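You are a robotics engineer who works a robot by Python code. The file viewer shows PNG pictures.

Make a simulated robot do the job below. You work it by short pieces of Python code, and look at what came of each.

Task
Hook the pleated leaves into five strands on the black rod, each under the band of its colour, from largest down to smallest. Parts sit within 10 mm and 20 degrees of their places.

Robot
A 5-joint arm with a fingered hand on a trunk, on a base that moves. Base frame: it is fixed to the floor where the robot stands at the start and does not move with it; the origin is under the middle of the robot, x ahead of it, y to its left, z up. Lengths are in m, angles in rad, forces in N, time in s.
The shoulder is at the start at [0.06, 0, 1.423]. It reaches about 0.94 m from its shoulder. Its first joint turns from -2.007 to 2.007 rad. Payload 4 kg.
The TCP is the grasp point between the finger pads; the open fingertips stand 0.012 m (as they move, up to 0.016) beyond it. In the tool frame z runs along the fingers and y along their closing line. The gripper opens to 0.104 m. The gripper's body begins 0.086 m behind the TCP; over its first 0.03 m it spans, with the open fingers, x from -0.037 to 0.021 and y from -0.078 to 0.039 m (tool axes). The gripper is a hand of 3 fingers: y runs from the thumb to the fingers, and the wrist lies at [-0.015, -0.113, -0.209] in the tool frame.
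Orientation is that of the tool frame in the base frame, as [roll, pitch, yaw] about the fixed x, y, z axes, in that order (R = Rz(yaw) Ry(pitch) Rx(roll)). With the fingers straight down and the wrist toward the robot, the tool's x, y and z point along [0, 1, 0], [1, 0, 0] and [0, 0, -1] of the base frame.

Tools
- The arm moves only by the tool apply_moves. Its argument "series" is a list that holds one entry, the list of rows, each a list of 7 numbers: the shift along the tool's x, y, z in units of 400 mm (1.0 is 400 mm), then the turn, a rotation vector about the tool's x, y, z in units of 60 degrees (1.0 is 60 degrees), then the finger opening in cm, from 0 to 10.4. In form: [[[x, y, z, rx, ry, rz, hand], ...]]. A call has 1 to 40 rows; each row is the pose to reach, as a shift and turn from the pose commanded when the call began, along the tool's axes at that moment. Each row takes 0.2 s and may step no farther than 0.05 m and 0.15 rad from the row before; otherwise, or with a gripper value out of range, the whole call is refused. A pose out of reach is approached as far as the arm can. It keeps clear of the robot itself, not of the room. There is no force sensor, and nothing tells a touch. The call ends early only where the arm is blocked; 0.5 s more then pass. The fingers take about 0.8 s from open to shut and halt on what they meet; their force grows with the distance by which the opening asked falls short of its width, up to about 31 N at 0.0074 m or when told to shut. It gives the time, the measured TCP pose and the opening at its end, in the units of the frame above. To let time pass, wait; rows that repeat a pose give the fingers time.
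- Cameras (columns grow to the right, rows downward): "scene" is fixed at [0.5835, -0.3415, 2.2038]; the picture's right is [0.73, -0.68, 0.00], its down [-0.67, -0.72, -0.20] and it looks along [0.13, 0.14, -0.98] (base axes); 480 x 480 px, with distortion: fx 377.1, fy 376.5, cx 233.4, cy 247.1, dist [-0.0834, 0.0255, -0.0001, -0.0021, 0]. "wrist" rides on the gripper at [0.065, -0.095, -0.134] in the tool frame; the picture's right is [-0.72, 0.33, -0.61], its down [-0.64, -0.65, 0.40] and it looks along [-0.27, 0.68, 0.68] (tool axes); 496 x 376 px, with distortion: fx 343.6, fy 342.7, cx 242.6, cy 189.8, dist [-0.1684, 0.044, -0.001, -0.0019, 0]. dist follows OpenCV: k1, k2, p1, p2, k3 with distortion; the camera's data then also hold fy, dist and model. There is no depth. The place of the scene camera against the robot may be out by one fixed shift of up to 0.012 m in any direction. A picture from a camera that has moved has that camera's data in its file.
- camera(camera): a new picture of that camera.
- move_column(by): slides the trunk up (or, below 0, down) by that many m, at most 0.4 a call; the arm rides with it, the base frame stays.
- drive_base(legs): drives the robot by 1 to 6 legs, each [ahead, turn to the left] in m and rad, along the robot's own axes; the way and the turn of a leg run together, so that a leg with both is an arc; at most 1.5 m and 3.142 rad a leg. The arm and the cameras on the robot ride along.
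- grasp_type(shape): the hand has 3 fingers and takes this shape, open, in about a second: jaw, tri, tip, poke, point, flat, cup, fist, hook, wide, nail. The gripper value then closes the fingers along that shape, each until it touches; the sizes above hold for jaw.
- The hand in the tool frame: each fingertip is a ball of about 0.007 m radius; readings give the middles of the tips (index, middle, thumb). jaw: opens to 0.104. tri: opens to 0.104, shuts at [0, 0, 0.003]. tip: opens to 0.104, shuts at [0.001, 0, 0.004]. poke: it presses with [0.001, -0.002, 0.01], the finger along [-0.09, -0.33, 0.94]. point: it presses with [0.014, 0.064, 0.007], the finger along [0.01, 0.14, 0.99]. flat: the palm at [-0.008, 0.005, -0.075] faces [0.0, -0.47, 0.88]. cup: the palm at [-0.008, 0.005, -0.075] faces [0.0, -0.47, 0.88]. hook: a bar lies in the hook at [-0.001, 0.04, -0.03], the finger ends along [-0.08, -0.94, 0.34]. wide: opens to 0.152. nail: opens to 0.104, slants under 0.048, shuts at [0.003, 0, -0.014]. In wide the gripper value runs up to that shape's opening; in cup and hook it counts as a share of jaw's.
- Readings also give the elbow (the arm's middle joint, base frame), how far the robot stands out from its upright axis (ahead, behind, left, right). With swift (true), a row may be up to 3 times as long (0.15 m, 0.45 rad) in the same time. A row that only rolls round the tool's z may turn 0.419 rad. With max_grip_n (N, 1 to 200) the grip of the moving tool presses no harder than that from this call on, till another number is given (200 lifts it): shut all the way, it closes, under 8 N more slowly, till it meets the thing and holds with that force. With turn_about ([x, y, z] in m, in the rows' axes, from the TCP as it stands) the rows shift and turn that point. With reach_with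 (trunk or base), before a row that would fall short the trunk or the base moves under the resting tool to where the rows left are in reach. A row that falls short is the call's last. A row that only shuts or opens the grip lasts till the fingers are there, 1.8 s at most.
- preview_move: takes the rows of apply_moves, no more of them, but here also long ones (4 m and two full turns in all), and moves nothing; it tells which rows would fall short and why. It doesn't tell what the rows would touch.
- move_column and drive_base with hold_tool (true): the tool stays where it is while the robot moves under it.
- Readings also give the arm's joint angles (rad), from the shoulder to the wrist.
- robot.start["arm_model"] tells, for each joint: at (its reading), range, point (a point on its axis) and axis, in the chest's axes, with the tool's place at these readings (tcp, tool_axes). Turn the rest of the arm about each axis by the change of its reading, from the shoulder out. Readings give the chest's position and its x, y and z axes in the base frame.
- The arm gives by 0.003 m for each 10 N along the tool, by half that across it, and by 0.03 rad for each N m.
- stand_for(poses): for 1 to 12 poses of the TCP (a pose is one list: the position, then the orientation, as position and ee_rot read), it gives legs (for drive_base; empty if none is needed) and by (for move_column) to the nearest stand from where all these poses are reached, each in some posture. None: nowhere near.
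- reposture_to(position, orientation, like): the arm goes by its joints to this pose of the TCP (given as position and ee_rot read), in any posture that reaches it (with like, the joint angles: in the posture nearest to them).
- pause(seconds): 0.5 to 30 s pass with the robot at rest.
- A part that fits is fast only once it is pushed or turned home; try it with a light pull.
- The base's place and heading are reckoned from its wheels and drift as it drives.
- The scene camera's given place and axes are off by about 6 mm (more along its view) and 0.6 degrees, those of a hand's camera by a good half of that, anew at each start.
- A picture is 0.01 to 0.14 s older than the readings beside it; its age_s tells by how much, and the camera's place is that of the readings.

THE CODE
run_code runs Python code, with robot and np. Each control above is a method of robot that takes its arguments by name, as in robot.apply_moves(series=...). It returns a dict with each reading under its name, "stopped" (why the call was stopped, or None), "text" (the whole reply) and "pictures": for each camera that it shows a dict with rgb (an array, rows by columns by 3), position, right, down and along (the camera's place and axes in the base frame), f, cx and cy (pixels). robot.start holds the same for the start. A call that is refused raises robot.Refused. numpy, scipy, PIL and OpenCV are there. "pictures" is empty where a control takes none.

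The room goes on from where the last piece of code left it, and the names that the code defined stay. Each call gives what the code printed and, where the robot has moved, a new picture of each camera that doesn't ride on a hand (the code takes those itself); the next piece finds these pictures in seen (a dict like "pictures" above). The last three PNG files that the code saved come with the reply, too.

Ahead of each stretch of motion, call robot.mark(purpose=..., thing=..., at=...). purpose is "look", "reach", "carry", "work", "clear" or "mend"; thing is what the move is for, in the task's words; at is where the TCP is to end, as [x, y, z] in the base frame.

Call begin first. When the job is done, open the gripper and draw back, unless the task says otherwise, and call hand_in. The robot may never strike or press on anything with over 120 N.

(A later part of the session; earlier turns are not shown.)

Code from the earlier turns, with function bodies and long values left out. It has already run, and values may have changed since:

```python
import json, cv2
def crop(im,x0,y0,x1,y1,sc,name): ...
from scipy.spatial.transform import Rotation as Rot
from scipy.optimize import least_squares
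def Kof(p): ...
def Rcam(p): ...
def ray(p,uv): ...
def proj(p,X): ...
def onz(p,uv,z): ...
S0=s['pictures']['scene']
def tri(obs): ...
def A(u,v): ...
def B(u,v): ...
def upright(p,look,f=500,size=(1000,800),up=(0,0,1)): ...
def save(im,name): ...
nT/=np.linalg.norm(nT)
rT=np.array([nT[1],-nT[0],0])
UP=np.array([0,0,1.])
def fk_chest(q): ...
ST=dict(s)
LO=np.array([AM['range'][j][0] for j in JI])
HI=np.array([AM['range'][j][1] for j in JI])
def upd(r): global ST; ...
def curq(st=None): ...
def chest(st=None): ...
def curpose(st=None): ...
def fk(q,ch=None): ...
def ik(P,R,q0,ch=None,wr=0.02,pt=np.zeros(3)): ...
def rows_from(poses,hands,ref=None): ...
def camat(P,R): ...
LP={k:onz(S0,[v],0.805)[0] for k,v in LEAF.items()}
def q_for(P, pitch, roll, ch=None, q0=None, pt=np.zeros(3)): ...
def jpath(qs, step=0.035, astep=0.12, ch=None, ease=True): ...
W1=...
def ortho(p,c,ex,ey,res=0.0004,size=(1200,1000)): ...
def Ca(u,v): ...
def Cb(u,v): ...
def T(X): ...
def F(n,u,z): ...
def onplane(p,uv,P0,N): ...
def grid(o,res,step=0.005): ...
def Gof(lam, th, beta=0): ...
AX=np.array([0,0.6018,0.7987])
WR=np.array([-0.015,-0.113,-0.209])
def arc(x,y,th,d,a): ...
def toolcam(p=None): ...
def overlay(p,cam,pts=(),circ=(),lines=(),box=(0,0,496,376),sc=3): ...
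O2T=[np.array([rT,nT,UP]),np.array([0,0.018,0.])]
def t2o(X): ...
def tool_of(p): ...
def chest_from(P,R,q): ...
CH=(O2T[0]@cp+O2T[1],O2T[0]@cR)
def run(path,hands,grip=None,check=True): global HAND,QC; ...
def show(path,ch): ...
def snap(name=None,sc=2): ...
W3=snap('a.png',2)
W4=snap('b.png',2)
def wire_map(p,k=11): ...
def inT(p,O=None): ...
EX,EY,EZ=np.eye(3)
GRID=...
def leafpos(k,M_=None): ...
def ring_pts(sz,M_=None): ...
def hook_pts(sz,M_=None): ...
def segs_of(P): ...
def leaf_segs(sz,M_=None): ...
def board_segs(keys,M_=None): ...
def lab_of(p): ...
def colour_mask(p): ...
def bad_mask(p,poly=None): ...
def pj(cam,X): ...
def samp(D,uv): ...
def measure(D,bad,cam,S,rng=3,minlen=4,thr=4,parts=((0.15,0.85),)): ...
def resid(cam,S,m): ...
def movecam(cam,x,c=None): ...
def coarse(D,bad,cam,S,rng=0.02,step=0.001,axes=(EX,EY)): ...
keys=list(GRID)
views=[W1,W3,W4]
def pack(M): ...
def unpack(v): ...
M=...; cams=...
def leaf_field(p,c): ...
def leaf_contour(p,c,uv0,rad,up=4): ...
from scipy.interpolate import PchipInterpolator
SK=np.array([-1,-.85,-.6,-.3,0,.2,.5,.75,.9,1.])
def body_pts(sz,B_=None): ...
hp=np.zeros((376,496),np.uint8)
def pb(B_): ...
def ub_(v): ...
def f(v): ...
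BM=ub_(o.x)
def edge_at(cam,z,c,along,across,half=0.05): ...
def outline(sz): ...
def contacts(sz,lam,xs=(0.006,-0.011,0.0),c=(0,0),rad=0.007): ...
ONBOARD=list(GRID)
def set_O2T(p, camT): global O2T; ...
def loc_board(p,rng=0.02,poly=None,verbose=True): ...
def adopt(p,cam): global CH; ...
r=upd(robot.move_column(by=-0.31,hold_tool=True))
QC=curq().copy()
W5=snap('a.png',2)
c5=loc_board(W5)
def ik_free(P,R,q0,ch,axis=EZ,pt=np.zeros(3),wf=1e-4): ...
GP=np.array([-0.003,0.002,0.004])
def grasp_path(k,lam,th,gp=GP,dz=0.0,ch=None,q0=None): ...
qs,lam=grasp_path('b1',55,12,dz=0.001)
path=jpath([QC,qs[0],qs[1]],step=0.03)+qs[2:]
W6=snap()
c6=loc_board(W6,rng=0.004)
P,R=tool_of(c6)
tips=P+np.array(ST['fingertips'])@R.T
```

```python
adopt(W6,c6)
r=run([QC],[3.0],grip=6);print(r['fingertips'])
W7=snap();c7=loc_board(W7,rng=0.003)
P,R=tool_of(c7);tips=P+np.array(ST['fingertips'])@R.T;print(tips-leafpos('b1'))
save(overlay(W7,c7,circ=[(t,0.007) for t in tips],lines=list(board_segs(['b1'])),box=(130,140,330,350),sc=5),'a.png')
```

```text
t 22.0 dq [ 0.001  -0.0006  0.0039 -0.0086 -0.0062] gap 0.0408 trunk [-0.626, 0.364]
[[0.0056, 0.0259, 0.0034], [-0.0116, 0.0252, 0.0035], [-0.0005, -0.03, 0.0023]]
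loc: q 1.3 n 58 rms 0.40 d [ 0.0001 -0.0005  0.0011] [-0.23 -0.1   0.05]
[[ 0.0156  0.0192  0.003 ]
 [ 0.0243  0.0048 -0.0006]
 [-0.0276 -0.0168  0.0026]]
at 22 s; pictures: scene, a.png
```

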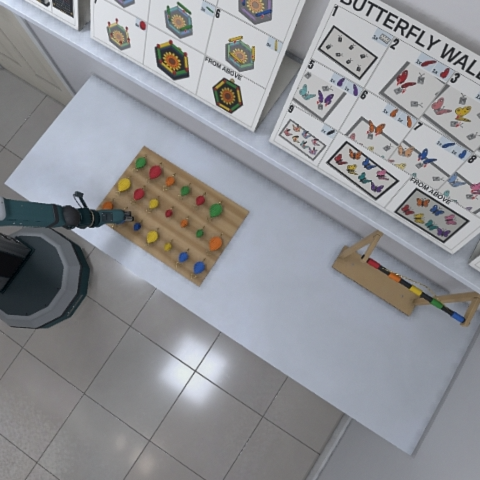

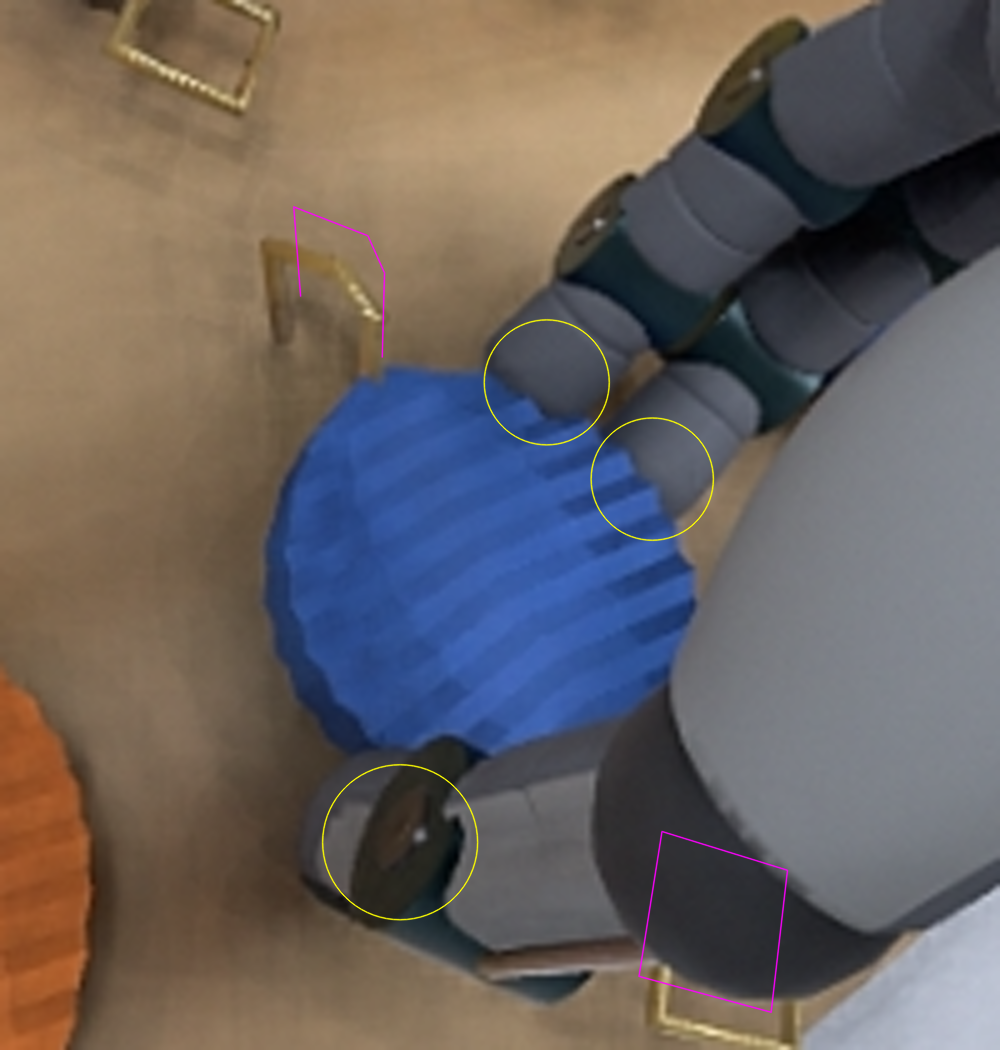

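```python
def thumb_mask(p,grow=0):
    t=pj(toolcam(),np.array(p['st']['fingertips'][2]))
    poly=np.array([t+(-23,2),t+(-15,-18),t+(10,-24),(250,max(min(281,t[1]-24),250)),(261,min(272,t[1]-28)),(263,250),(277,226),(302,200),(330,184),(365,150),(496,130),(496,376),(415,376),(395,278),(332,322),(305,341),(285,342),(262,335),t+(35,35),t+(-8,25)])
    m=np.zeros((376,496),np.uint8);cv2.fillPoly(m,[poly.round().astype(np.int32)],1)
    if grow: m=cv2.dilate(m,np.ones((2*grow+1,2*grow+1),np.uint8))
    return m>0
def xf(X,Rt): return X@Rt[0].T+Rt[1]
def pert(Rt,x): return (Rot.from_rotvec(x[3:6]).as_matrix()@Rt[0],Rt[1]+x[:3])
ANG2=np.linspace(0,2*np.pi,48,endpoint=False);DIR2=np.c_[np.cos(ANG2),np.sin(ANG2)]
CB={'r':0.05,'o':0.0,'y':0.0,'g':-0.05,'b':-0.37}
def fit_held(p,k,prior,init=None,sig=(0.003,0.004,0.0015,0.08,0.12,0.15),extra_bad=None,verbose=True):
    sz=int(k[1]);cam=toolcam();bp=body_pts(sz);S0_=leaf_segs(sz);Rt=init or prior;sig=np.array(sig)
    uv=pj(cam,xf(bp,Rt));C=leaf_contour(p,k[0],uv.mean(0),np.ptp(uv,axis=0).max()*0.5+22)
    tm=thumb_mask(p,2);E=C[(C@DIR2.T).argmax(0)];h=(C@DIR2.T).max(0)+CB[k[0]]
    ok0=~tm[E[:,1].round().astype(int),E[:,0].round().astype(int)]
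    cm=np.zeros((376,496),np.uint8);cv2.fillPoly(cm,[C.round().astype(np.int32)],1)
    bad=(cv2.dilate(cm|colour_mask(p).astype(np.uint8),np.ones((5,5),np.uint8))>0)|thumb_mask(p,1)
    if extra_bad is not None: bad|=extra_bad
    D=wire_map(p,15);m=np.zeros((0,7))
    for it,rng in enumerate((0,0,8,6,4,3,2.5)):
        uv=pj(cam,xf(bp,Rt));Em=uv[(uv@DIR2.T).argmax(0)].clip(0,[495,375]).round().astype(int);ok=ok0&~tm[Em[:,1],Em[:,0]]
        if rng: m=measure(D,bad,cam,xf(S0_,Rt),rng,parts=((0.1,0.5),(0.5,0.9)))
        def f(x):
            r_=pert(Rt,x)
            return np.r_[0.5*((pj(cam,xf(bp,r_))@DIR2[ok].T).max(0)-h[ok]),resid(cam,xf(S0_,r_),m),0.5*np.r_[r_[1]-prior[1],Rot.from_matrix(r_[0]@prior[0].T).as_rotvec()]/sig]
        o=least_squares(f,np.zeros(6),loss='soft_l1',f_scale=0.6,x_scale=[1e-3]*3+[1e-2]*3);Rt=pert(Rt,o.x)
    n=ok.sum();ap=xf(hook_pts(sz)[3],Rt)
    if verbose: print('held %s: sil %d rms %.2f wires %d rms %.2f'%(k,n,2*np.sqrt(np.mean(o.fun[:n]**2)),len(m),np.sqrt(np.mean(o.fun[n:-6]**2))),'shift(leaf axes) mm',(prior[0].T@(Rt[1]-prior[1])*1000).round(1),'turn',np.degrees(Rot.from_matrix(prior[0].T@Rt[0]).as_rotvec()).round(1),'apex',(ap*1000).round(1))
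    return Rt
def hull_line(cam,X):
    uv=pj(cam,X);i=cv2.convexHull(uv.astype(np.float32),returnPoints=False)[:,0];return X[np.r_[i,i[:1]]]
def held_lines(k,Rt,cam): return list(xf(leaf_segs(int(k[1])),Rt))+[hull_line(cam,xf(body_pts(int(k[1])),Rt))]
P,R=tool_of(c7);prior=(R.T,R.T@(leafpos('b1')-P))
HELD=fit_held(W7,'b1',prior)
print('tips in leaf frame',((np.array(ST['fingertips'])-HELD[1])@HELD[0]*1000).round(1))
o=overlay(W7,toolcam(),lines=held_lines('b1',HELD,toolcam()),box=(130,140,330,376),sc=4)
tm=cv2.resize(thumb_mask(W7)[140:376,130:330].astype(np.uint8),None,fx=4,fy=4,interpolation=cv2.INTER_NEAREST);o[tm>0,1]=np.minimum(o[tm>0,1].astype(int)+40,255)
save(o,'a.png')
```

```text
held b1: sil 27 rms 1.15 wires 6 rms 0.14 shift(leaf axes) mm [-2.5 -3.2 -0.1] turn [-2.6 -5.9 -0.3] apex [36.6 26.4 15.4]
tips in leaf frame [[ 18.2  22.4   2.3]
 [ 26.6   8.2  -2.8]
 [-24.7 -13.9   4.6]]
at 22 s; pictures: a.png
```

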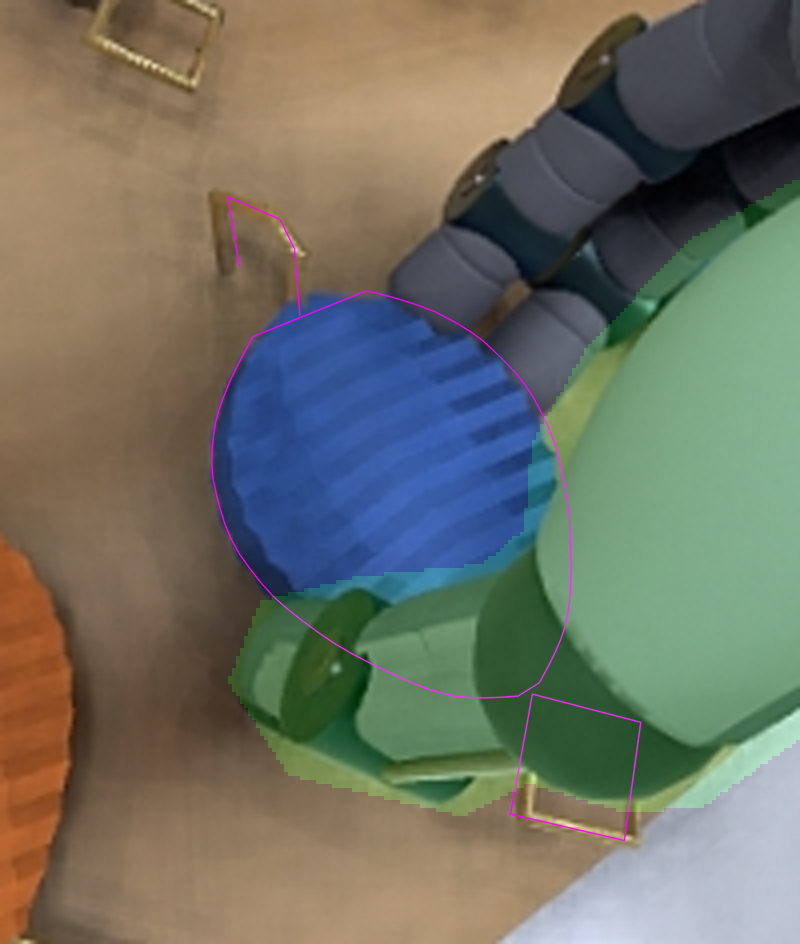

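```python
TK=np.radians([-90,-78,-62,-42,-20,0,20,40,58,74,90])
BM2=dict(r=np.array([1,.93,.88,.88,.92,.97,1.02,1.02,.99,.96,1.]),W=np.array([.023,.0195,.016,.0125]),hl=np.array([.0297,.025,.0202,.016]),zt=np.array([.004,.0032,.004]),zb=np.array([.004,.0035,.004]),d=np.array([.006,.005]))
def body_pts(sz,B_=None):
    B_=B_ or BM2;t=np.linspace(-np.pi/2,np.pi/2,37);r=PchipInterpolator(TK,B_['r'])(t);x=r*np.cos(t)*B_['W'][sz-1];y=r*np.sin(t)*B_['hl'][sz-1]
    zt=np.interp(t,[-np.pi/2,0,np.pi/2],B_['zt']);zb=np.interp(t,[-np.pi/2,0,np.pi/2],B_['zb']);out=[]
    for sg in (-1,1):
        out+=[np.c_[sg*x,y,zt],np.c_[sg*x,y,-zb],np.c_[sg*x*.5,y*.7,np.full(37,B_['d'][0])][::3],np.c_[sg*x*.5,y*.7,np.full(37,-B_['d'][1])][::3]]
    return np.concatenate(out)
def wire_map(p,k=11):
    if ('E',k) in p: return p[('E',k)]
    im=p['rgb'];B_=cv2.medianBlur(im,k)
    d=lab_of(p)-cv2.cvtColor(B_.astype(np.float32)/255,cv2.COLOR_RGB2Lab)
    D=np.sqrt(d[...,0]**2+(1.5*d[...,2])**2+(1.5*d[...,1])**2)
    D=np.minimum(D,25 if k<13 else 16);p[('E',k)]=cv2.GaussianBlur(D,(0,0),0.8 if k<13 else 1.2);return p[('E',k)]
views=[W1,W3,W4,W5,W6];cams=[dict(p,**p['camT']) for p in views]
# refit wires with the nearer views too
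v0=pack(M)
for it in range(3):
    S=board_segs(keys);ms=[];ms2=[]
    for p,c in zip(views,cams):
        d=np.linalg.norm(S.mean(1)-c['position'],axis=1);bad=bad_mask(p)
        m1=measure(wire_map(p),bad,c,S,2.5,parts=((0.1,0.5),(0.5,0.9)));m2=measure(wire_map(p,15),bad,c,S,3,parts=((0.1,0.5),(0.5,0.9)))
        ms.append(np.r_[m1[d[m1[:,0].astype(int)]>=0.25],m2[d[m2[:,0].astype(int)]<0.25]])
    def f(x):
        M_=unpack(x[:18]);S=board_segs(keys,M_)
        return np.concatenate([resid(movecam(c,x[18+6*i:24+6*i]),S,m) for i,(c,m) in enumerate(zip(cams,ms))]+[(x[:18]-v0)/0.003])
    o=least_squares(f,np.r_[pack(M),np.zeros(6*len(cams))],loss='soft_l1',f_scale=0.5,x_scale=1e-3)
    M=unpack(o.x[:18]);cams=[movecam(c,o.x[18+6*i:24+6*i]) for i,c in enumerate(cams)]
print(np.sqrt(np.mean(o.fun**2)),M)
obs=[]
for p,c in zip(views,cams):
    tm=thumb_mask(p,3)
    for k in keys:
        uv=pj(c,body_pts(int(k[1]))+leafpos(k));d=np.linalg.norm(leafpos(k)-c['position'])
        if d>0.42 or uv.min()<4 or uv[:,0].max()>491 or uv[:,1].max()>371: continue
        if hp[uv[:,1].astype(int),uv[:,0].astype(int)].any() and not(p is W6 and k=='b1'): continue
        C=leaf_contour(p,k[0],uv.mean(0),np.ptp(uv,axis=0).max()*0.5+6)
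        E=uv[(uv@DIR2.T).argmax(0)].round().astype(int);E2=C[(C@DIR2.T).argmax(0)].round().astype(int)
        obs.append((k,c,(C@DIR2.T).max(0)+CB[k[0]],~tm[E[:,1],E[:,0]]&~tm[E2[:,1],E2[:,0]]))
def pb(B_): return np.r_[B_['r']*0.02,B_['W'],B_['hl'],B_['zt'],B_['zb'],B_['d']]
def ub_(v): return dict(r=v[:11]/0.02,W=v[11:15],hl=v[15:19],zt=v[19:22],zb=v[22:25],d=v[25:27])
v0=pb(BM2)
def f(v):
    B_=ub_(v);bp=[body_pts(i,B_) for i in (1,2,3,4)]
    return np.concatenate([((pj(c,bp[int(k[1])-1]+leafpos(k))@DIR2.T).max(0)-h)*ok for k,c,h,ok in obs]+[(v-v0)/0.001])
o=least_squares(f,v0,loss='soft_l1',f_scale=0.5,x_scale=1e-3);BM2=ub_(o.x);print(len(obs),np.sqrt(np.mean(o.fun**2)),BM2)
rr=o.fun[:48*len(obs)].reshape(-1,48)
for c in 'roygb': print(c,np.mean([r_.mean() for r_,ob in zip(rr,obs) if ob[0][0]==c]).round(2),np.mean([r_.std() for r_,ob in zip(rr,obs) if ob[0][0]==c]).round(2))
save(overlay(W6,cams[4],lines=[L_ for k in ('b1','r2','o2','y1','y3') for L_ in held_lines(k,(np.eye(3),leafpos(k)),cams[4])],box=(30,50,300,350),sc=4),'a.png')
```

```text
0.28394499722148553 {'dx': 0.072, 'dy': np.float64(0.11034994820378449), 'hl': array([0.0295, 0.0248, 0.0199, 0.0167]), 'rw': np.float64(0.010754434548580842), 'rh': np.float64(0.010990628262685653), 'rz': 0.0, 'ro': np.float64(-0.001047667791385554), 'hook': array([[-0.0012,  0.0015],
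       [ 0.006 ,  0.0086],
       [ 0.011 ,  0.0089],
       [ 0.0201, -0.0003],
       [ 0.0129, -0.0079]])}
27 0.4833531565219597 {'r': array([0.9444, 0.9224, 0.8657, 0.8436, 0.8826, 0.9674, 1.0286, 1.0233, 1.0043, 1.0139, 1.0282]), 'W': array([0.0229, 0.0195, 0.0158, 0.0124]), 'hl': array([0.0295, 0.0251, 0.0202, 0.0163]), 'zt': array([0.0014, 0.0032, 0.0035]), 'zb': array([0.0029, 0.0037, 0.0045]), 'd': array([0.0059, 0.005 ])}
r -0.01 0.36
o -0.0 0.4
y 0.09 0.52
g -0.13 0.4
b -0.1 0.46
at 22 s; pictures: a.png
```

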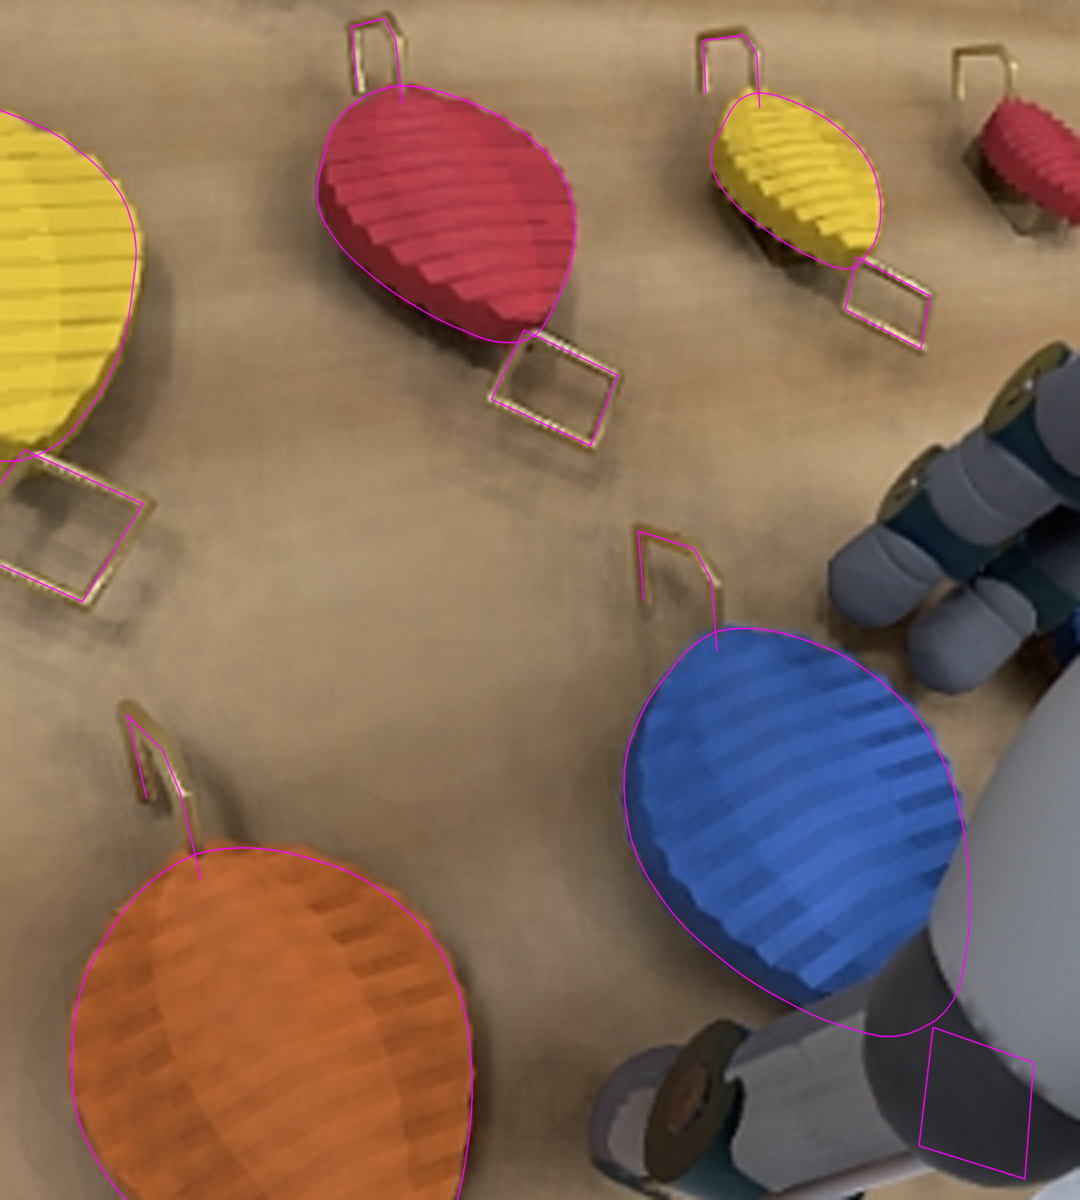

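```python
def shift_meas(D,bad,cam,S,idx,rng=10):
    ts=np.linspace(.1,.9,9);X=(S[idx,0,None]+ts[None,:,None]*(S[idx,1]-S[idx,0])[:,None]);uv=pj(cam,X)
    g=np.arange(-rng,rng+.1,0.5);sh=np.stack(np.meshgrid(g,g,indexing='ij'),-1)
    Dm=np.minimum(D,14)*(~bad);sc=samp(Dm,uv.reshape(-1,2)[None,None]+sh[:,:,None]).sum(-1)*(1-0.15*(sh**2).sum(-1)/rng**2)
    i,j=np.unravel_index(sc.argmax(),sc.shape);d=sh[i,j];out=[]
    for n,u in zip(idx,uv):
        vis=samp((~bad).astype(np.float32),u+d)>0.99;v=u[-1]-u[0];Ln=np.linalg.norm(v)
        if vis.sum()<3 or Ln<3 or samp(D,u+d)[vis].mean()<4: continue
        out.append((n,ts[vis].mean(),*(u[vis].mean(0)+d),-v[1]/Ln,v[0]/Ln,1.0))
    return np.array(out).reshape(-1,7)
def fit_held(p,k,prior,init=None,sig=(0.003,0.004,0.0015,0.08,0.12,0.15),extra_bad=None,verbose=True,D=None,srng=10):
    sz=int(k[1]);cam=toolcam();bp=body_pts(sz);S0_=leaf_segs(sz);Rt=init or prior;sig=np.array(sig)
    uv=pj(cam,xf(bp,Rt));C=leaf_contour(p,k[0],uv.mean(0),np.ptp(uv,axis=0).max()*0.5+22)
    tm=thumb_mask(p,2);E=C[(C@DIR2.T).argmax(0)];h=(C@DIR2.T).max(0)+CB[k[0]]
    ok0=~tm[E[:,1].round().astype(int),E[:,0].round().astype(int)]
    cm=np.zeros((376,496),np.uint8);cv2.fillPoly(cm,[C.round().astype(np.int32)],1)
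    bad=(cv2.dilate(cm|colour_mask(p).astype(np.uint8),np.ones((7,7),np.uint8))>0)|thumb_mask(p,0)
    for t in p['st']['fingertips'][:2]:
        a=pj(cam,np.array(t));b=pj(cam,np.array(t)+[0,0.02,-0.04]);mm=np.zeros((376,496),np.uint8);cv2.line(mm,tuple(a.round().astype(int).tolist()),tuple(b.round().astype(int).tolist()),1,30);bad|=mm>0
    if extra_bad is not None: bad|=extra_bad
    D=wire_map(p,15) if D is None else D;m=np.zeros((0,7))
    for it,rng in enumerate((0,0,-1,3.5,3,3)):
        uv=pj(cam,xf(bp,Rt));Em=uv[(uv@DIR2.T).argmax(0)].clip(0,[495,375]).round().astype(int);ok=ok0&~tm[Em[:,1],Em[:,0]]
        if rng<0:
            m=shift_meas(D,bad,cam,xf(S0_,Rt),[0,1,2,3],srng)
        elif rng: m=measure(D,bad,cam,xf(S0_,Rt),rng,parts=((0.1,0.5),(0.5,0.9)))
        def f(x):
            r_=pert(Rt,x)
            return np.r_[0.5*((pj(cam,xf(bp,r_))@DIR2[ok].T).max(0)-h[ok]),resid(cam,xf(S0_,r_),m),0.5*np.r_[r_[1]-prior[1],Rot.from_matrix(r_[0]@prior[0].T).as_rotvec()]/sig]
        o=least_squares(f,np.zeros(6),loss='soft_l1',f_scale=0.6,x_scale=[1e-3]*3+[1e-2]*3);Rt=pert(Rt,o.x)
    n=ok.sum();ap=xf(hook_pts(sz)[3],Rt)
    if verbose: print('held %s: sil %d rms %.2f wires %s rms %.2f'%(k,n,2*np.sqrt(np.mean(o.fun[:n]**2)),''.join(str(int(i)) for i in m[:,0]),np.sqrt(np.mean(o.fun[n:-6]**2))),'shift mm',(prior[0].T@(Rt[1]-prior[1])*1000).round(1),'turn',np.degrees(Rot.from_matrix(prior[0].T@Rt[0]).as_rotvec()).round(1),'apex',(ap*1000).round(1))
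    return Rt
HELD=fit_held(W7,'b1',prior)
print('tips in leaf frame',((np.array(ST['fingertips'])-HELD[1])@HELD[0]*1000).round(1))
save(overlay(W7,toolcam(),lines=held_lines('b1',HELD,toolcam()),box=(150,170,320,370),sc=4),'a.png')
# rod in the table frame from the scene picture (scene frame shifted onto the grid)
sc=np.array([[LP[k]@rT,LP[k]@nT] for k in keys]);gr=np.array([leafpos(k)[:2]+[0,0.002] for k in keys])
a=np.arctan2(np.cross(sc-sc.mean(0),gr-gr.mean(0)).sum(),((sc-sc.mean(0))*(gr-gr.mean(0))).sum());print(np.degrees(a),gr.mean(0)-sc.mean(0))
Rs=Rot.from_rotvec([0,0,a]).as_matrix();S2T=[Rs@np.array([rT,nT,UP]),np.r_[gr.mean(0)-(Rs[:2,:2]@sc.mean(0)),0]]
ST_=inT(S0,S2T)
for z in (1.12,1.15,1.18): print(z,onz(ST_,[B(320,290),B(449,373),B(577,454),B(702,533),B(828,612)],z).round(3).tolist())
print(onz(ST_,[B(74,308),B(152,184),B(533,604)],0.792))
```

```text
held b1: sil 26 rms 0.33 wires 011223366 rms 0.37 shift mm [-3.9 -4.3  2.4] turn [ 0.4 -2.9  3.7] apex [39.  21.4 11. ]
tips in leaf frame [[ 20.9  22.2  -0.5]
 [ 28.5   7.3  -4.4]
 [-24.5 -11.    1.5]]
0.12610102679794982 [ 0.008 -0.002]
1.12 [[0.731, 0.85, 1.12], [0.806, 0.849, 1.12], [0.879, 0.849, 1.12], [0.951, 0.849, 1.12], [1.023, 0.85, 1.12]]
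1.15 [[0.724, 0.839, 1.15], [0.797, 0.839, 1.15], [0.868, 0.839, 1.15], [0.938, 0.839, 1.15], [1.008, 0.84, 1.15]]
1.18 [[0.717, 0.829, 1.18], [0.788, 0.829, 1.18], [0.857, 0.829, 1.18], [0.925, 0.829, 1.18], [0.993, 0.83, 1.18]]
[[0.6797 0.8631 0.792 ]
 [0.6815 0.9604 0.792 ]
 [1.0211 0.8609 0.792 ]]
at 22 s; pictures: a.png
```

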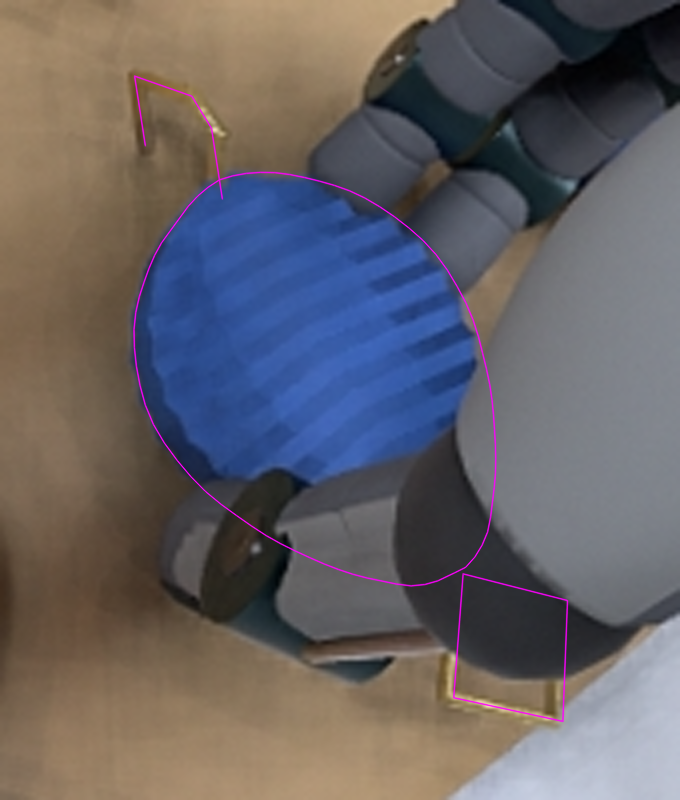

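```python
ONBOARD.remove('b1');adopt(W7,c7)
def Rleaf(phi,gam=0,roll=0): return Rot.from_euler('ZYX',np.radians([gam,roll,90-phi])).as_matrix()
def shifted(ch,dx): return (ch[0]+ch[1][:,0]*[1,1,0]*dx,ch[1])
def stand_dx(P,R,pt,q0,ch=None,d0=None):
    ch=ch or CH;a=R@AX;wv=P-R@pt+R@WR;az=np.arctan2(a[0],a[1])
    hx=ch[1][:,0];sh=ch[0]+0.06*hx
    # the wrist must lie on the ray from the shoulder along the roll axis
    A_=np.array([hx[:2],[np.sin(az),np.cos(az)]]).T;d,Wr=np.linalg.solve(A_,(wv-sh)[:2]);return d,Wr
EYE0=np.array([1.015,0.845,1.11])
AP=xf(hook_pts(1)[3],HELD);Rh=Rleaf(10)@HELD[0].T
d,Wr=stand_dx(EYE0,Rh,AP,QC);print(d,Wr)
CHh=shifted(CH,d);qh,e,g=ik_free(EYE0,Rh,[-1.1,1.2,1.0,-1.0,1.2],CHh,pt=AP);print(qh,e,g);show([qh],CHh)
a=Rh@AX;ah=a*[1,1,0]/np.linalg.norm(a[:2])
qc,e,g=ik_free(EYE0-0.15*ah-[0,0,0.03],Rh,qh,CHh,pt=AP);print(qc,e,g)
P,R,_=fk(QC,CH)
ql=[ik_free(P+[0,0,h_],R,QC,CH)[0] for h_ in (0.008,0.02,0.05)]
path=ql[:2]+jpath([ql[1],ql[2],qc],step=0.04,astep=0.13);show(path,CH)
```

```text
1.2234355938205819 0.5870854929749587
[-1.1224  1.1016  1.2976 -1.1239  1.1655] 1.1523532027426764e-10 0.17542718933484613
[-1.12  1.1   1.3  -1.12  1.17] [1.0167 0.8342 1.0655] min z 0.995 wrist [0.96 0.61 1.  ] elbow [0.84 0.37 1.23]
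[-1.1229  0.9081  1.9156 -1.5484  1.1655] 1.4146011765639003e-10 0.20440239617516495
[-0.84  0.94  1.58 -0.06  0.34] [-0.1026  0.5798  0.8131] min z 0.801 wrist [-0.17  0.47  1.01] elbow [-0.32  0.29  1.28]
[-0.84  0.92  1.59 -0.04  0.34] [-0.1026  0.5798  0.8251] min z 0.813 wrist [-0.17  0.47  1.03] elbow [-0.33  0.29  1.29]
[-0.84  0.85  1.62 -0.    0.34] [-0.1063  0.5762  0.8508] min z 0.838 wrist [-0.17  0.47  1.05] elbow [-0.33  0.28  1.31]
[-0.87  0.86  1.7  -0.13  0.44] [-0.1305  0.5822  0.8382] min z 0.827 wrist [-0.19  0.46  1.03] elbow [-0.34  0.29  1.31]
[-0.91  0.86  1.74 -0.27  0.52] [-0.1424  0.6022  0.8439] min z 0.828 wrist [-0.21  0.46  1.02] elbow [-0.35  0.29  1.31]
[-0.93  0.86  1.77 -0.41  0.6 ] [-0.1521  0.6217  0.8549] min z 0.835 wrist [-0.23  0.46  1.01] elbow [-0.35  0.3   1.31]
[-0.96  0.87  1.79 -0.54  0.68] [-0.1617  0.6394  0.8692] min z 0.846 wrist [-0.24  0.46  1.01] elbow [-0.36  0.3   1.3 ]
[-0.98  0.87  1.81 -0.67  0.75] [-0.1719  0.655   0.8861] min z 0.86 wrist [-0.26  0.46  1.  ] elbow [-0.36  0.31  1.3 ]
[-1.    0.88  1.83 -0.8   0.81] [-0.183   0.6681  0.905 ] min z 0.877 wrist [-0.27  0.46  1.  ] elbow [-0.37  0.31  1.3 ]
[-1.02  0.88  1.85 -0.93  0.88] [-0.1952  0.6784  0.9254] min z 0.895 wrist [-0.28  0.46  0.99] elbow [-0.37  0.31  1.3 ]
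[-1.05  0.89  1.86 -1.05  0.94] [-0.2084  0.6857  0.9469] min z 0.916 wrist [-0.29  0.47  0.99] elbow [-0.38  0.32  1.3 ]
[-1.07  0.89  1.88 -1.18  1.  ] [-0.2226  0.69    0.969 ] min z 0.936 wrist [-0.3   0.46  0.98] elbow [-0.38  0.32  1.3 ]
[-1.09  0.9   1.89 -1.3   1.05] [-0.2377  0.6911  0.9914] min z 0.945 wrist [-0.31  0.46  0.98] elbow [-0.39  0.32  1.3 ]
[-1.1   0.9   1.9  -1.43  1.11] [-0.2536  0.6891  1.0137] min z 0.955 wrist [-0.32  0.46  0.97] elbow [-0.39  0.33  1.29]
[-1.12  0.91  1.92 -1.55  1.17] [-0.2702  0.6839  1.0355] min z 0.965 wrist [-0.33  0.46  0.97] elbow [-0.39  0.33  1.29]
at 22 s; pictures: none, as the robot has not moved
```

```python
I3=(np.zeros(3),np.eye(3))
def tvec(q): return np.r_[fk(q,I3)[0],q[1]+q[2]+q[3]-np.pi/2,q[4]]
def from_tvec(v,q0):
    q,e=q_for(v[:3],v[3],v[4],I3,q0);assert e<5e-4,(e,v);return q
def tpath(qs,step=0.04,astep=0.135):
    V=np.array([tvec(q) for q in qs]);ps=[fk(q,I3) for q in qs]
    seg=[max(np.linalg.norm(a[0]-b[0])/step,Rot.from_matrix(a[1]@b[1].T).magnitude()/astep,1e-3)**0.7 for a,b in zip(ps[:-1],ps[1:])]
    t=np.r_[0,np.cumsum(seg)];f=PchipInterpolator(t,V);tt=np.linspace(0,t[-1],60);Q=[np.array(qs[0])]
    for x in tt[1:]: Q.append(from_tvec(f(x),Q[-1]))
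    pp=[fk(q,I3) for q in Q]
    c=np.r_[0,np.cumsum([max(np.linalg.norm(a[0]-b[0])/step,Rot.from_matrix(a[1]@b[1].T).magnitude()/astep,1e-9) for a,b in zip(pp[:-1],pp[1:])])]
    n=max(1,int(np.ceil(c[-1])));out=[]
    for x in np.linspace(0,c[-1],n+1)[1:-1]:
        t_=np.interp(x,c,tt);out.append(from_tvec(f(t_),Q[int(np.searchsorted(tt,t_))]))
    return out+[np.array(qs[-1])]
path=ql[:2]+tpath([ql[1],ql[2],qc]);show(path[::2],CH)
robot.mark(purpose='carry',thing='largest blue leaf',at=t2o(fk(qh,CHh)[0]).tolist())
run(path,3.0)
W8=snap()
HELD2=fit_held(W8,'b1',HELD)
save(overlay(W8,toolcam(),lines=held_lines('b1',HELD2,toolcam()),sc=2),'a.png')
```

```text
[-0.84  0.94  1.58 -0.06  0.34] [-0.1026  0.5798  0.8131] min z 0.801 wrist [-0.17  0.47  1.01] elbow [-0.32  0.29  1.28]
[-0.84  0.83  1.62  0.01  0.34] [-0.1032  0.5801  0.8646] min z 0.853 wrist [-0.17  0.47  1.07] elbow [-0.34  0.28  1.31]
[-0.89  0.68  1.81 -0.22  0.48] [-0.1309  0.5973  0.9274] min z 0.907 wrist [-0.21  0.45  1.1 ] elbow [-0.37  0.26  1.35]
[-0.94  0.63  1.95 -0.55  0.64] [-0.1632  0.6174  0.9618] min z 0.933 wrist [-0.25  0.43  1.08] elbow [-0.38  0.26  1.37]
[-0.99  0.66  2.03 -0.87  0.79] [-0.1946  0.6369  0.9875] min z 0.954 wrist [-0.29  0.43  1.06] elbow [-0.39  0.27  1.36]
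[-1.04  0.74  2.03 -1.18  0.95] [-0.2254  0.6561  1.0087] min z 0.974 wrist [-0.31  0.43  1.02] elbow [-0.39  0.29  1.34]
[-1.1   0.85  1.97 -1.44  1.09] [-0.2554  0.6747  1.0271] min z 0.969 wrist [-0.32  0.45  0.99] elbow [-0.39  0.32  1.31]
t 25.3 dq [-0.0011  0.0049 -0.0026 -0.0066 -0.0045] gap 0.0395 trunk [-0.626, 0.364]
held b1: sil 26 rms 0.48 wires 011223366 rms 0.36 shift mm [-0.2  0.3  0.3] turn [-1.7 -0.3 -0.4] apex [38.9 21.7 12.2]
at 25 s; pictures: scene, a.png
```

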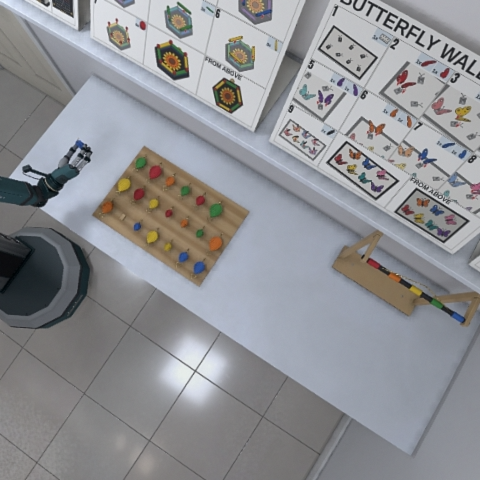

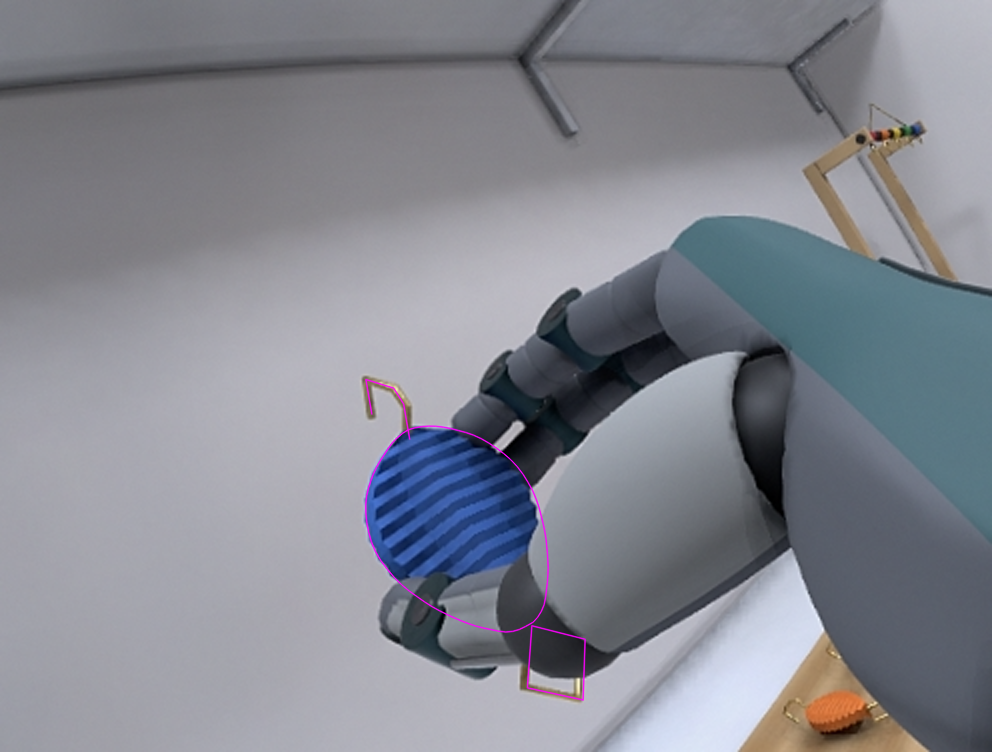

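```python
c8=inT(W8)
crop(W8['rgb'],395,40,475,110,10,'a.png')
for nm,su,wu in (('red',B(320,290),(439,67.5)),('yellow',B(577,454),(448,66)),('blue',B(828,612),(458,64.5))):
    print(nm,tri([(ST_,su),(c8,wu)]))
def drive(dist,turn=0.0):
    global CH
    r=upd(robot.drive_base(legs=[[float(dist),float(turn)]]))
    if r['stopped']: print('STOPPED',r['text'])
    cp,cR=chest();CH=(O2T[0]@cp+O2T[1],O2T[0]@cR)
    print('t',r['clock'],'chest',CH[0],'heading %.2f'%np.degrees(np.arctan2(CH[1][1,0],CH[1][0,0])),'dq',(curq()-QC).round(4))
    return r
drive(1.22)
W9=snap('b.png',2)
```

```text
red (array([0.7201, 0.8266, 1.1733]), [[-0.5, 1.7], [-1.7, 0.5]])
yellow (array([0.8587, 0.8312, 1.1755]), [[0.1, -0.3], [0.2, -0.1]])
blue (array([0.9957, 0.8327, 1.1747]), [[0.2, -0.4], [0.3, -0.2]])
t 31.5 chest [0.62   0.0694 1.114 ] heading 0.20 dq [-0.0011  0.0029 -0.0026 -0.0046 -0.0045]
at 31 s; pictures: scene, a.png, b.png
```

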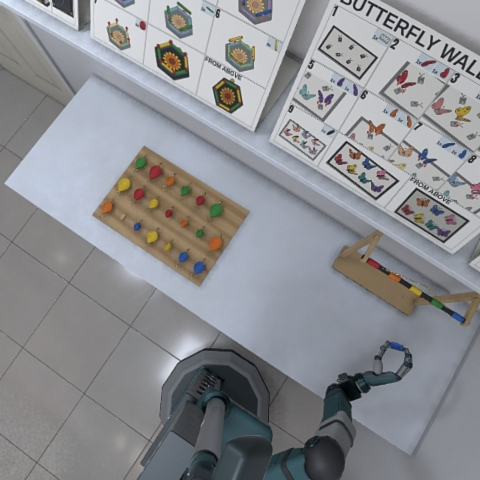

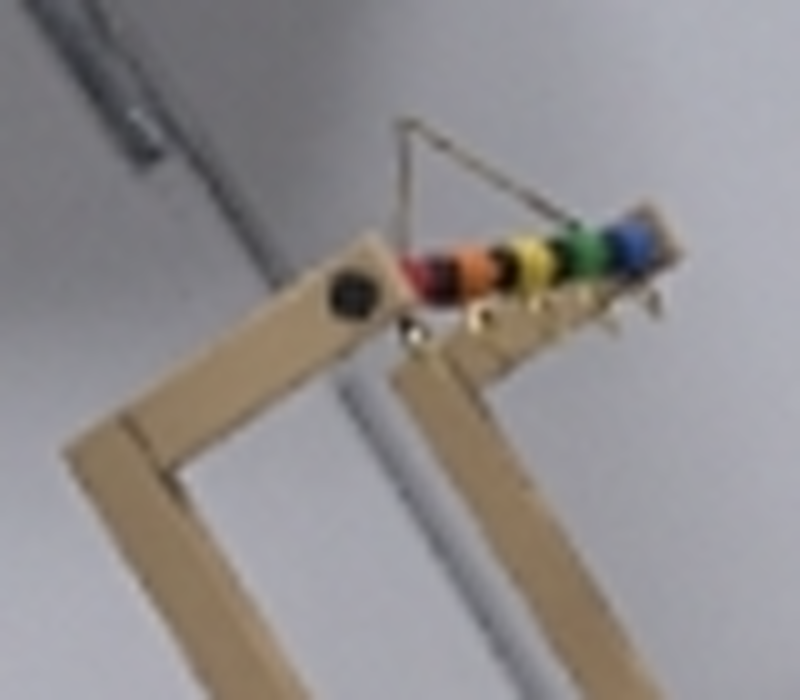

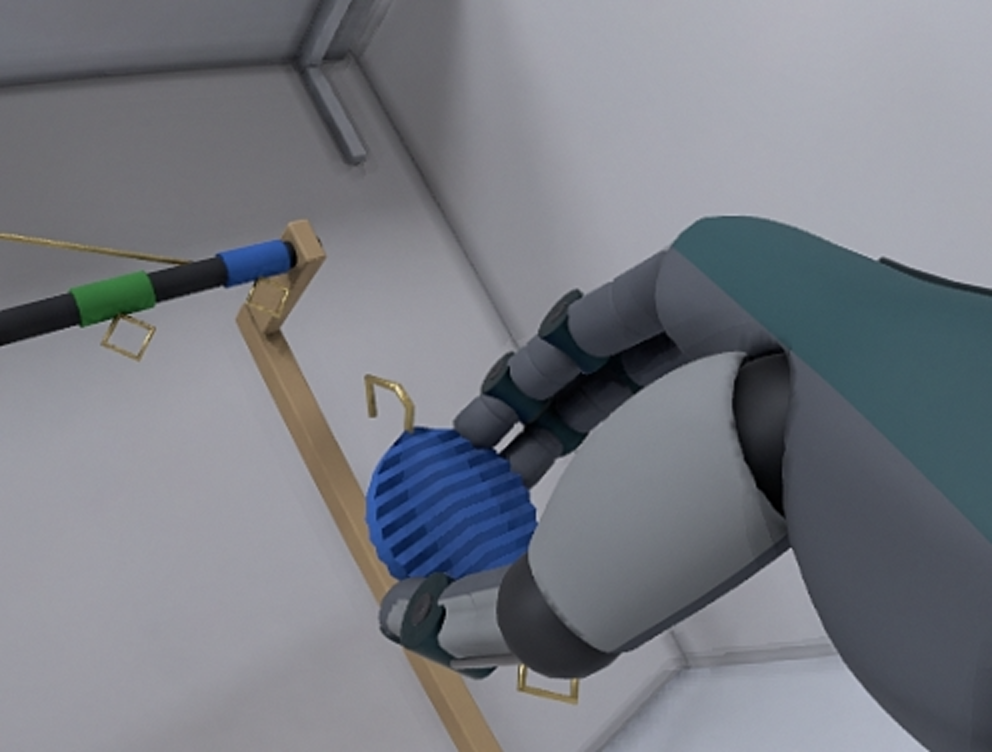

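```python
c9=inT(W9);print(c9['position'])
print(onplane(c9,[(56.5,148.5),(128,130.5),(64.5,168.5),(134.5,148.5)],np.array([0,0.83,0]),EY))
print(onz(c9,[(56.5,148.5),(128,130.5)],1.175))
save(grid(ortho(c9,[0.96,0.83,1.16],EX,EZ,0.00015,(1100,500)),0.00015),'a.png')
def gold_map(p,sg=1.0):
    if ('G',sg) in p: return p[('G',sg)]
    lab=lab_of(p);v=(lab[...,2]-0.5*np.abs(lab[...,1]))*60/(np.maximum(lab[...,0],15)+16)
    bg=cv2.medianBlur(np.clip(v*2+100,0,255).astype(np.uint8),17).astype(np.float32)/2-50
    p[('G',sg)]=cv2.GaussianBlur(np.clip(v-bg,0,30),(0,0),sg);return p[('G',sg)]
save(np.hstack([cv2.resize(np.clip(D[100:230,30:240]*12,0,255).astype(np.uint8),None,fx=3,fy=3,interpolation=cv2.INTER_CUBIC) for D in (gold_map(W9),wire_map(W9,15))]),'b.png')
```

```text
[0.8338 0.534  1.0459]
[[0.9093 0.83   1.185 ]
 [0.9807 0.83   1.1845]
 [0.9086 0.83   1.1646]
 [0.9783 0.83   1.1641]]
[[0.9038 0.8087 1.175 ]
 [0.9706 0.8096 1.175 ]]
at 31 s; pictures: a.png, b.png
```

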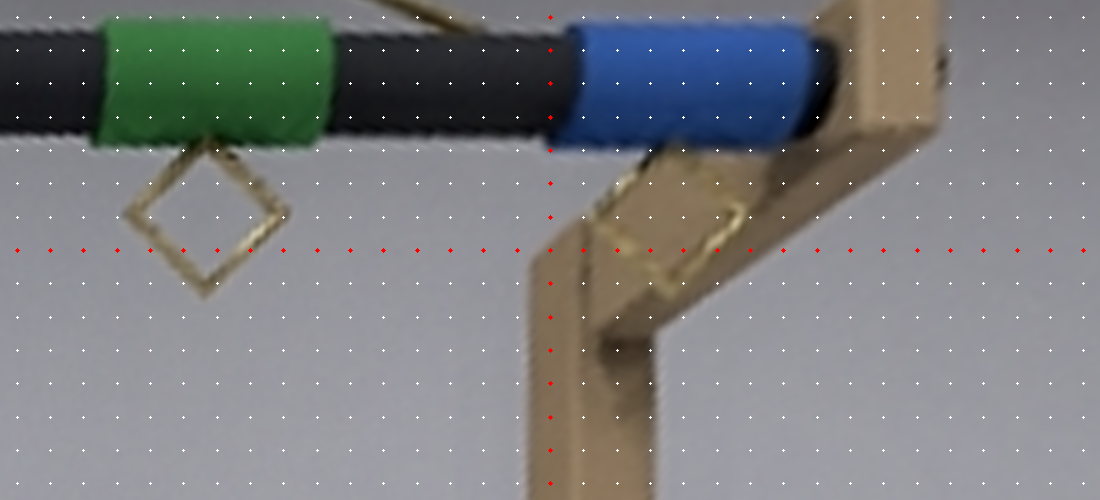

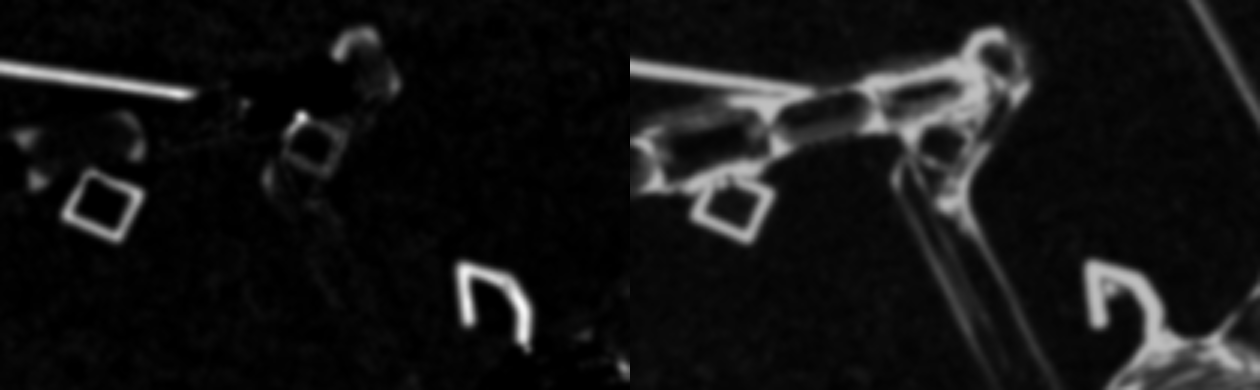

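```python
RH=0.0112
def diamond(c,R=np.eye(3),h=None):
    h=h or RH;return segs_of(np.array(c)+np.array([[0,0,h],[h,0,0],[0,0,-h],[-h,0,0],[0,0,h]])@R.T)
def hang_q(P,phi,Rt,sz,ch=None,q0=None,roll=0):
    ap=xf(hook_pts(sz)[3]+[0,0.0005,0],Rt)
    q,e,g=ik_free(np.array(P),Rleaf(phi,0,roll)@Rt[0].T,QC if q0 is None else q0,ch or CH,pt=ap);assert e<3e-4,e
    return q,g
CH=chest_from(*tool_of(c9),W9['qc'])
HELD=fit_held(W9,'b1',HELD,D=gold_map(W9))
eye=np.array([0.973,0.82,1.161])
q1,g=hang_q(eye+[-0.018,-0.05,0.002],10,HELD,1);print(q1,g)
path=tpath([QC,q1],step=0.035);show(path,CH)
run(path,3.0)
W10=snap('a.png',2);c10=inT(W10)
print(tool_of(c10)[0]-fk(QC,CH)[0])
```

```text
held b1: sil 26 rms 0.41 wires 0112233667 rms 0.39 shift mm [ 0.3  0.3 -1.3] turn [ 1.4  0.5 -0.3] apex [38.9 22.1 11. ]
[-1.1317  0.8177  1.6836 -1.2017  1.1435] 0.35910220249340274
[-1.13  0.88  1.87 -1.46  1.16] [0.9354 0.7021 1.056 ] min z 0.986 wrist [0.87 0.48 0.99] elbow [0.8  0.33 1.3 ]
[-1.13  0.85  1.81 -1.38  1.15] [0.9424 0.7207 1.0767] min z 1.007 wrist [0.88 0.5  1.01] elbow [0.8  0.32 1.31]
[-1.13  0.83  1.75 -1.29  1.15] [0.9494 0.7393 1.0974] min z 1.029 wrist [0.89 0.52 1.03] elbow [0.79 0.32 1.31]
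[-1.13  0.82  1.68 -1.2   1.14] [0.9563 0.7579 1.1181] min z 1.05 wrist [0.9  0.54 1.05] elbow [0.79 0.32 1.32]
t 32.8 dq [-0.0013  0.0043 -0.0046 -0.0063 -0.0055] gap 0.0388 trunk [-0.627, 0.363]
[0.0006 0.0026 0.0005]
at 33 s; pictures: scene, a.png
```

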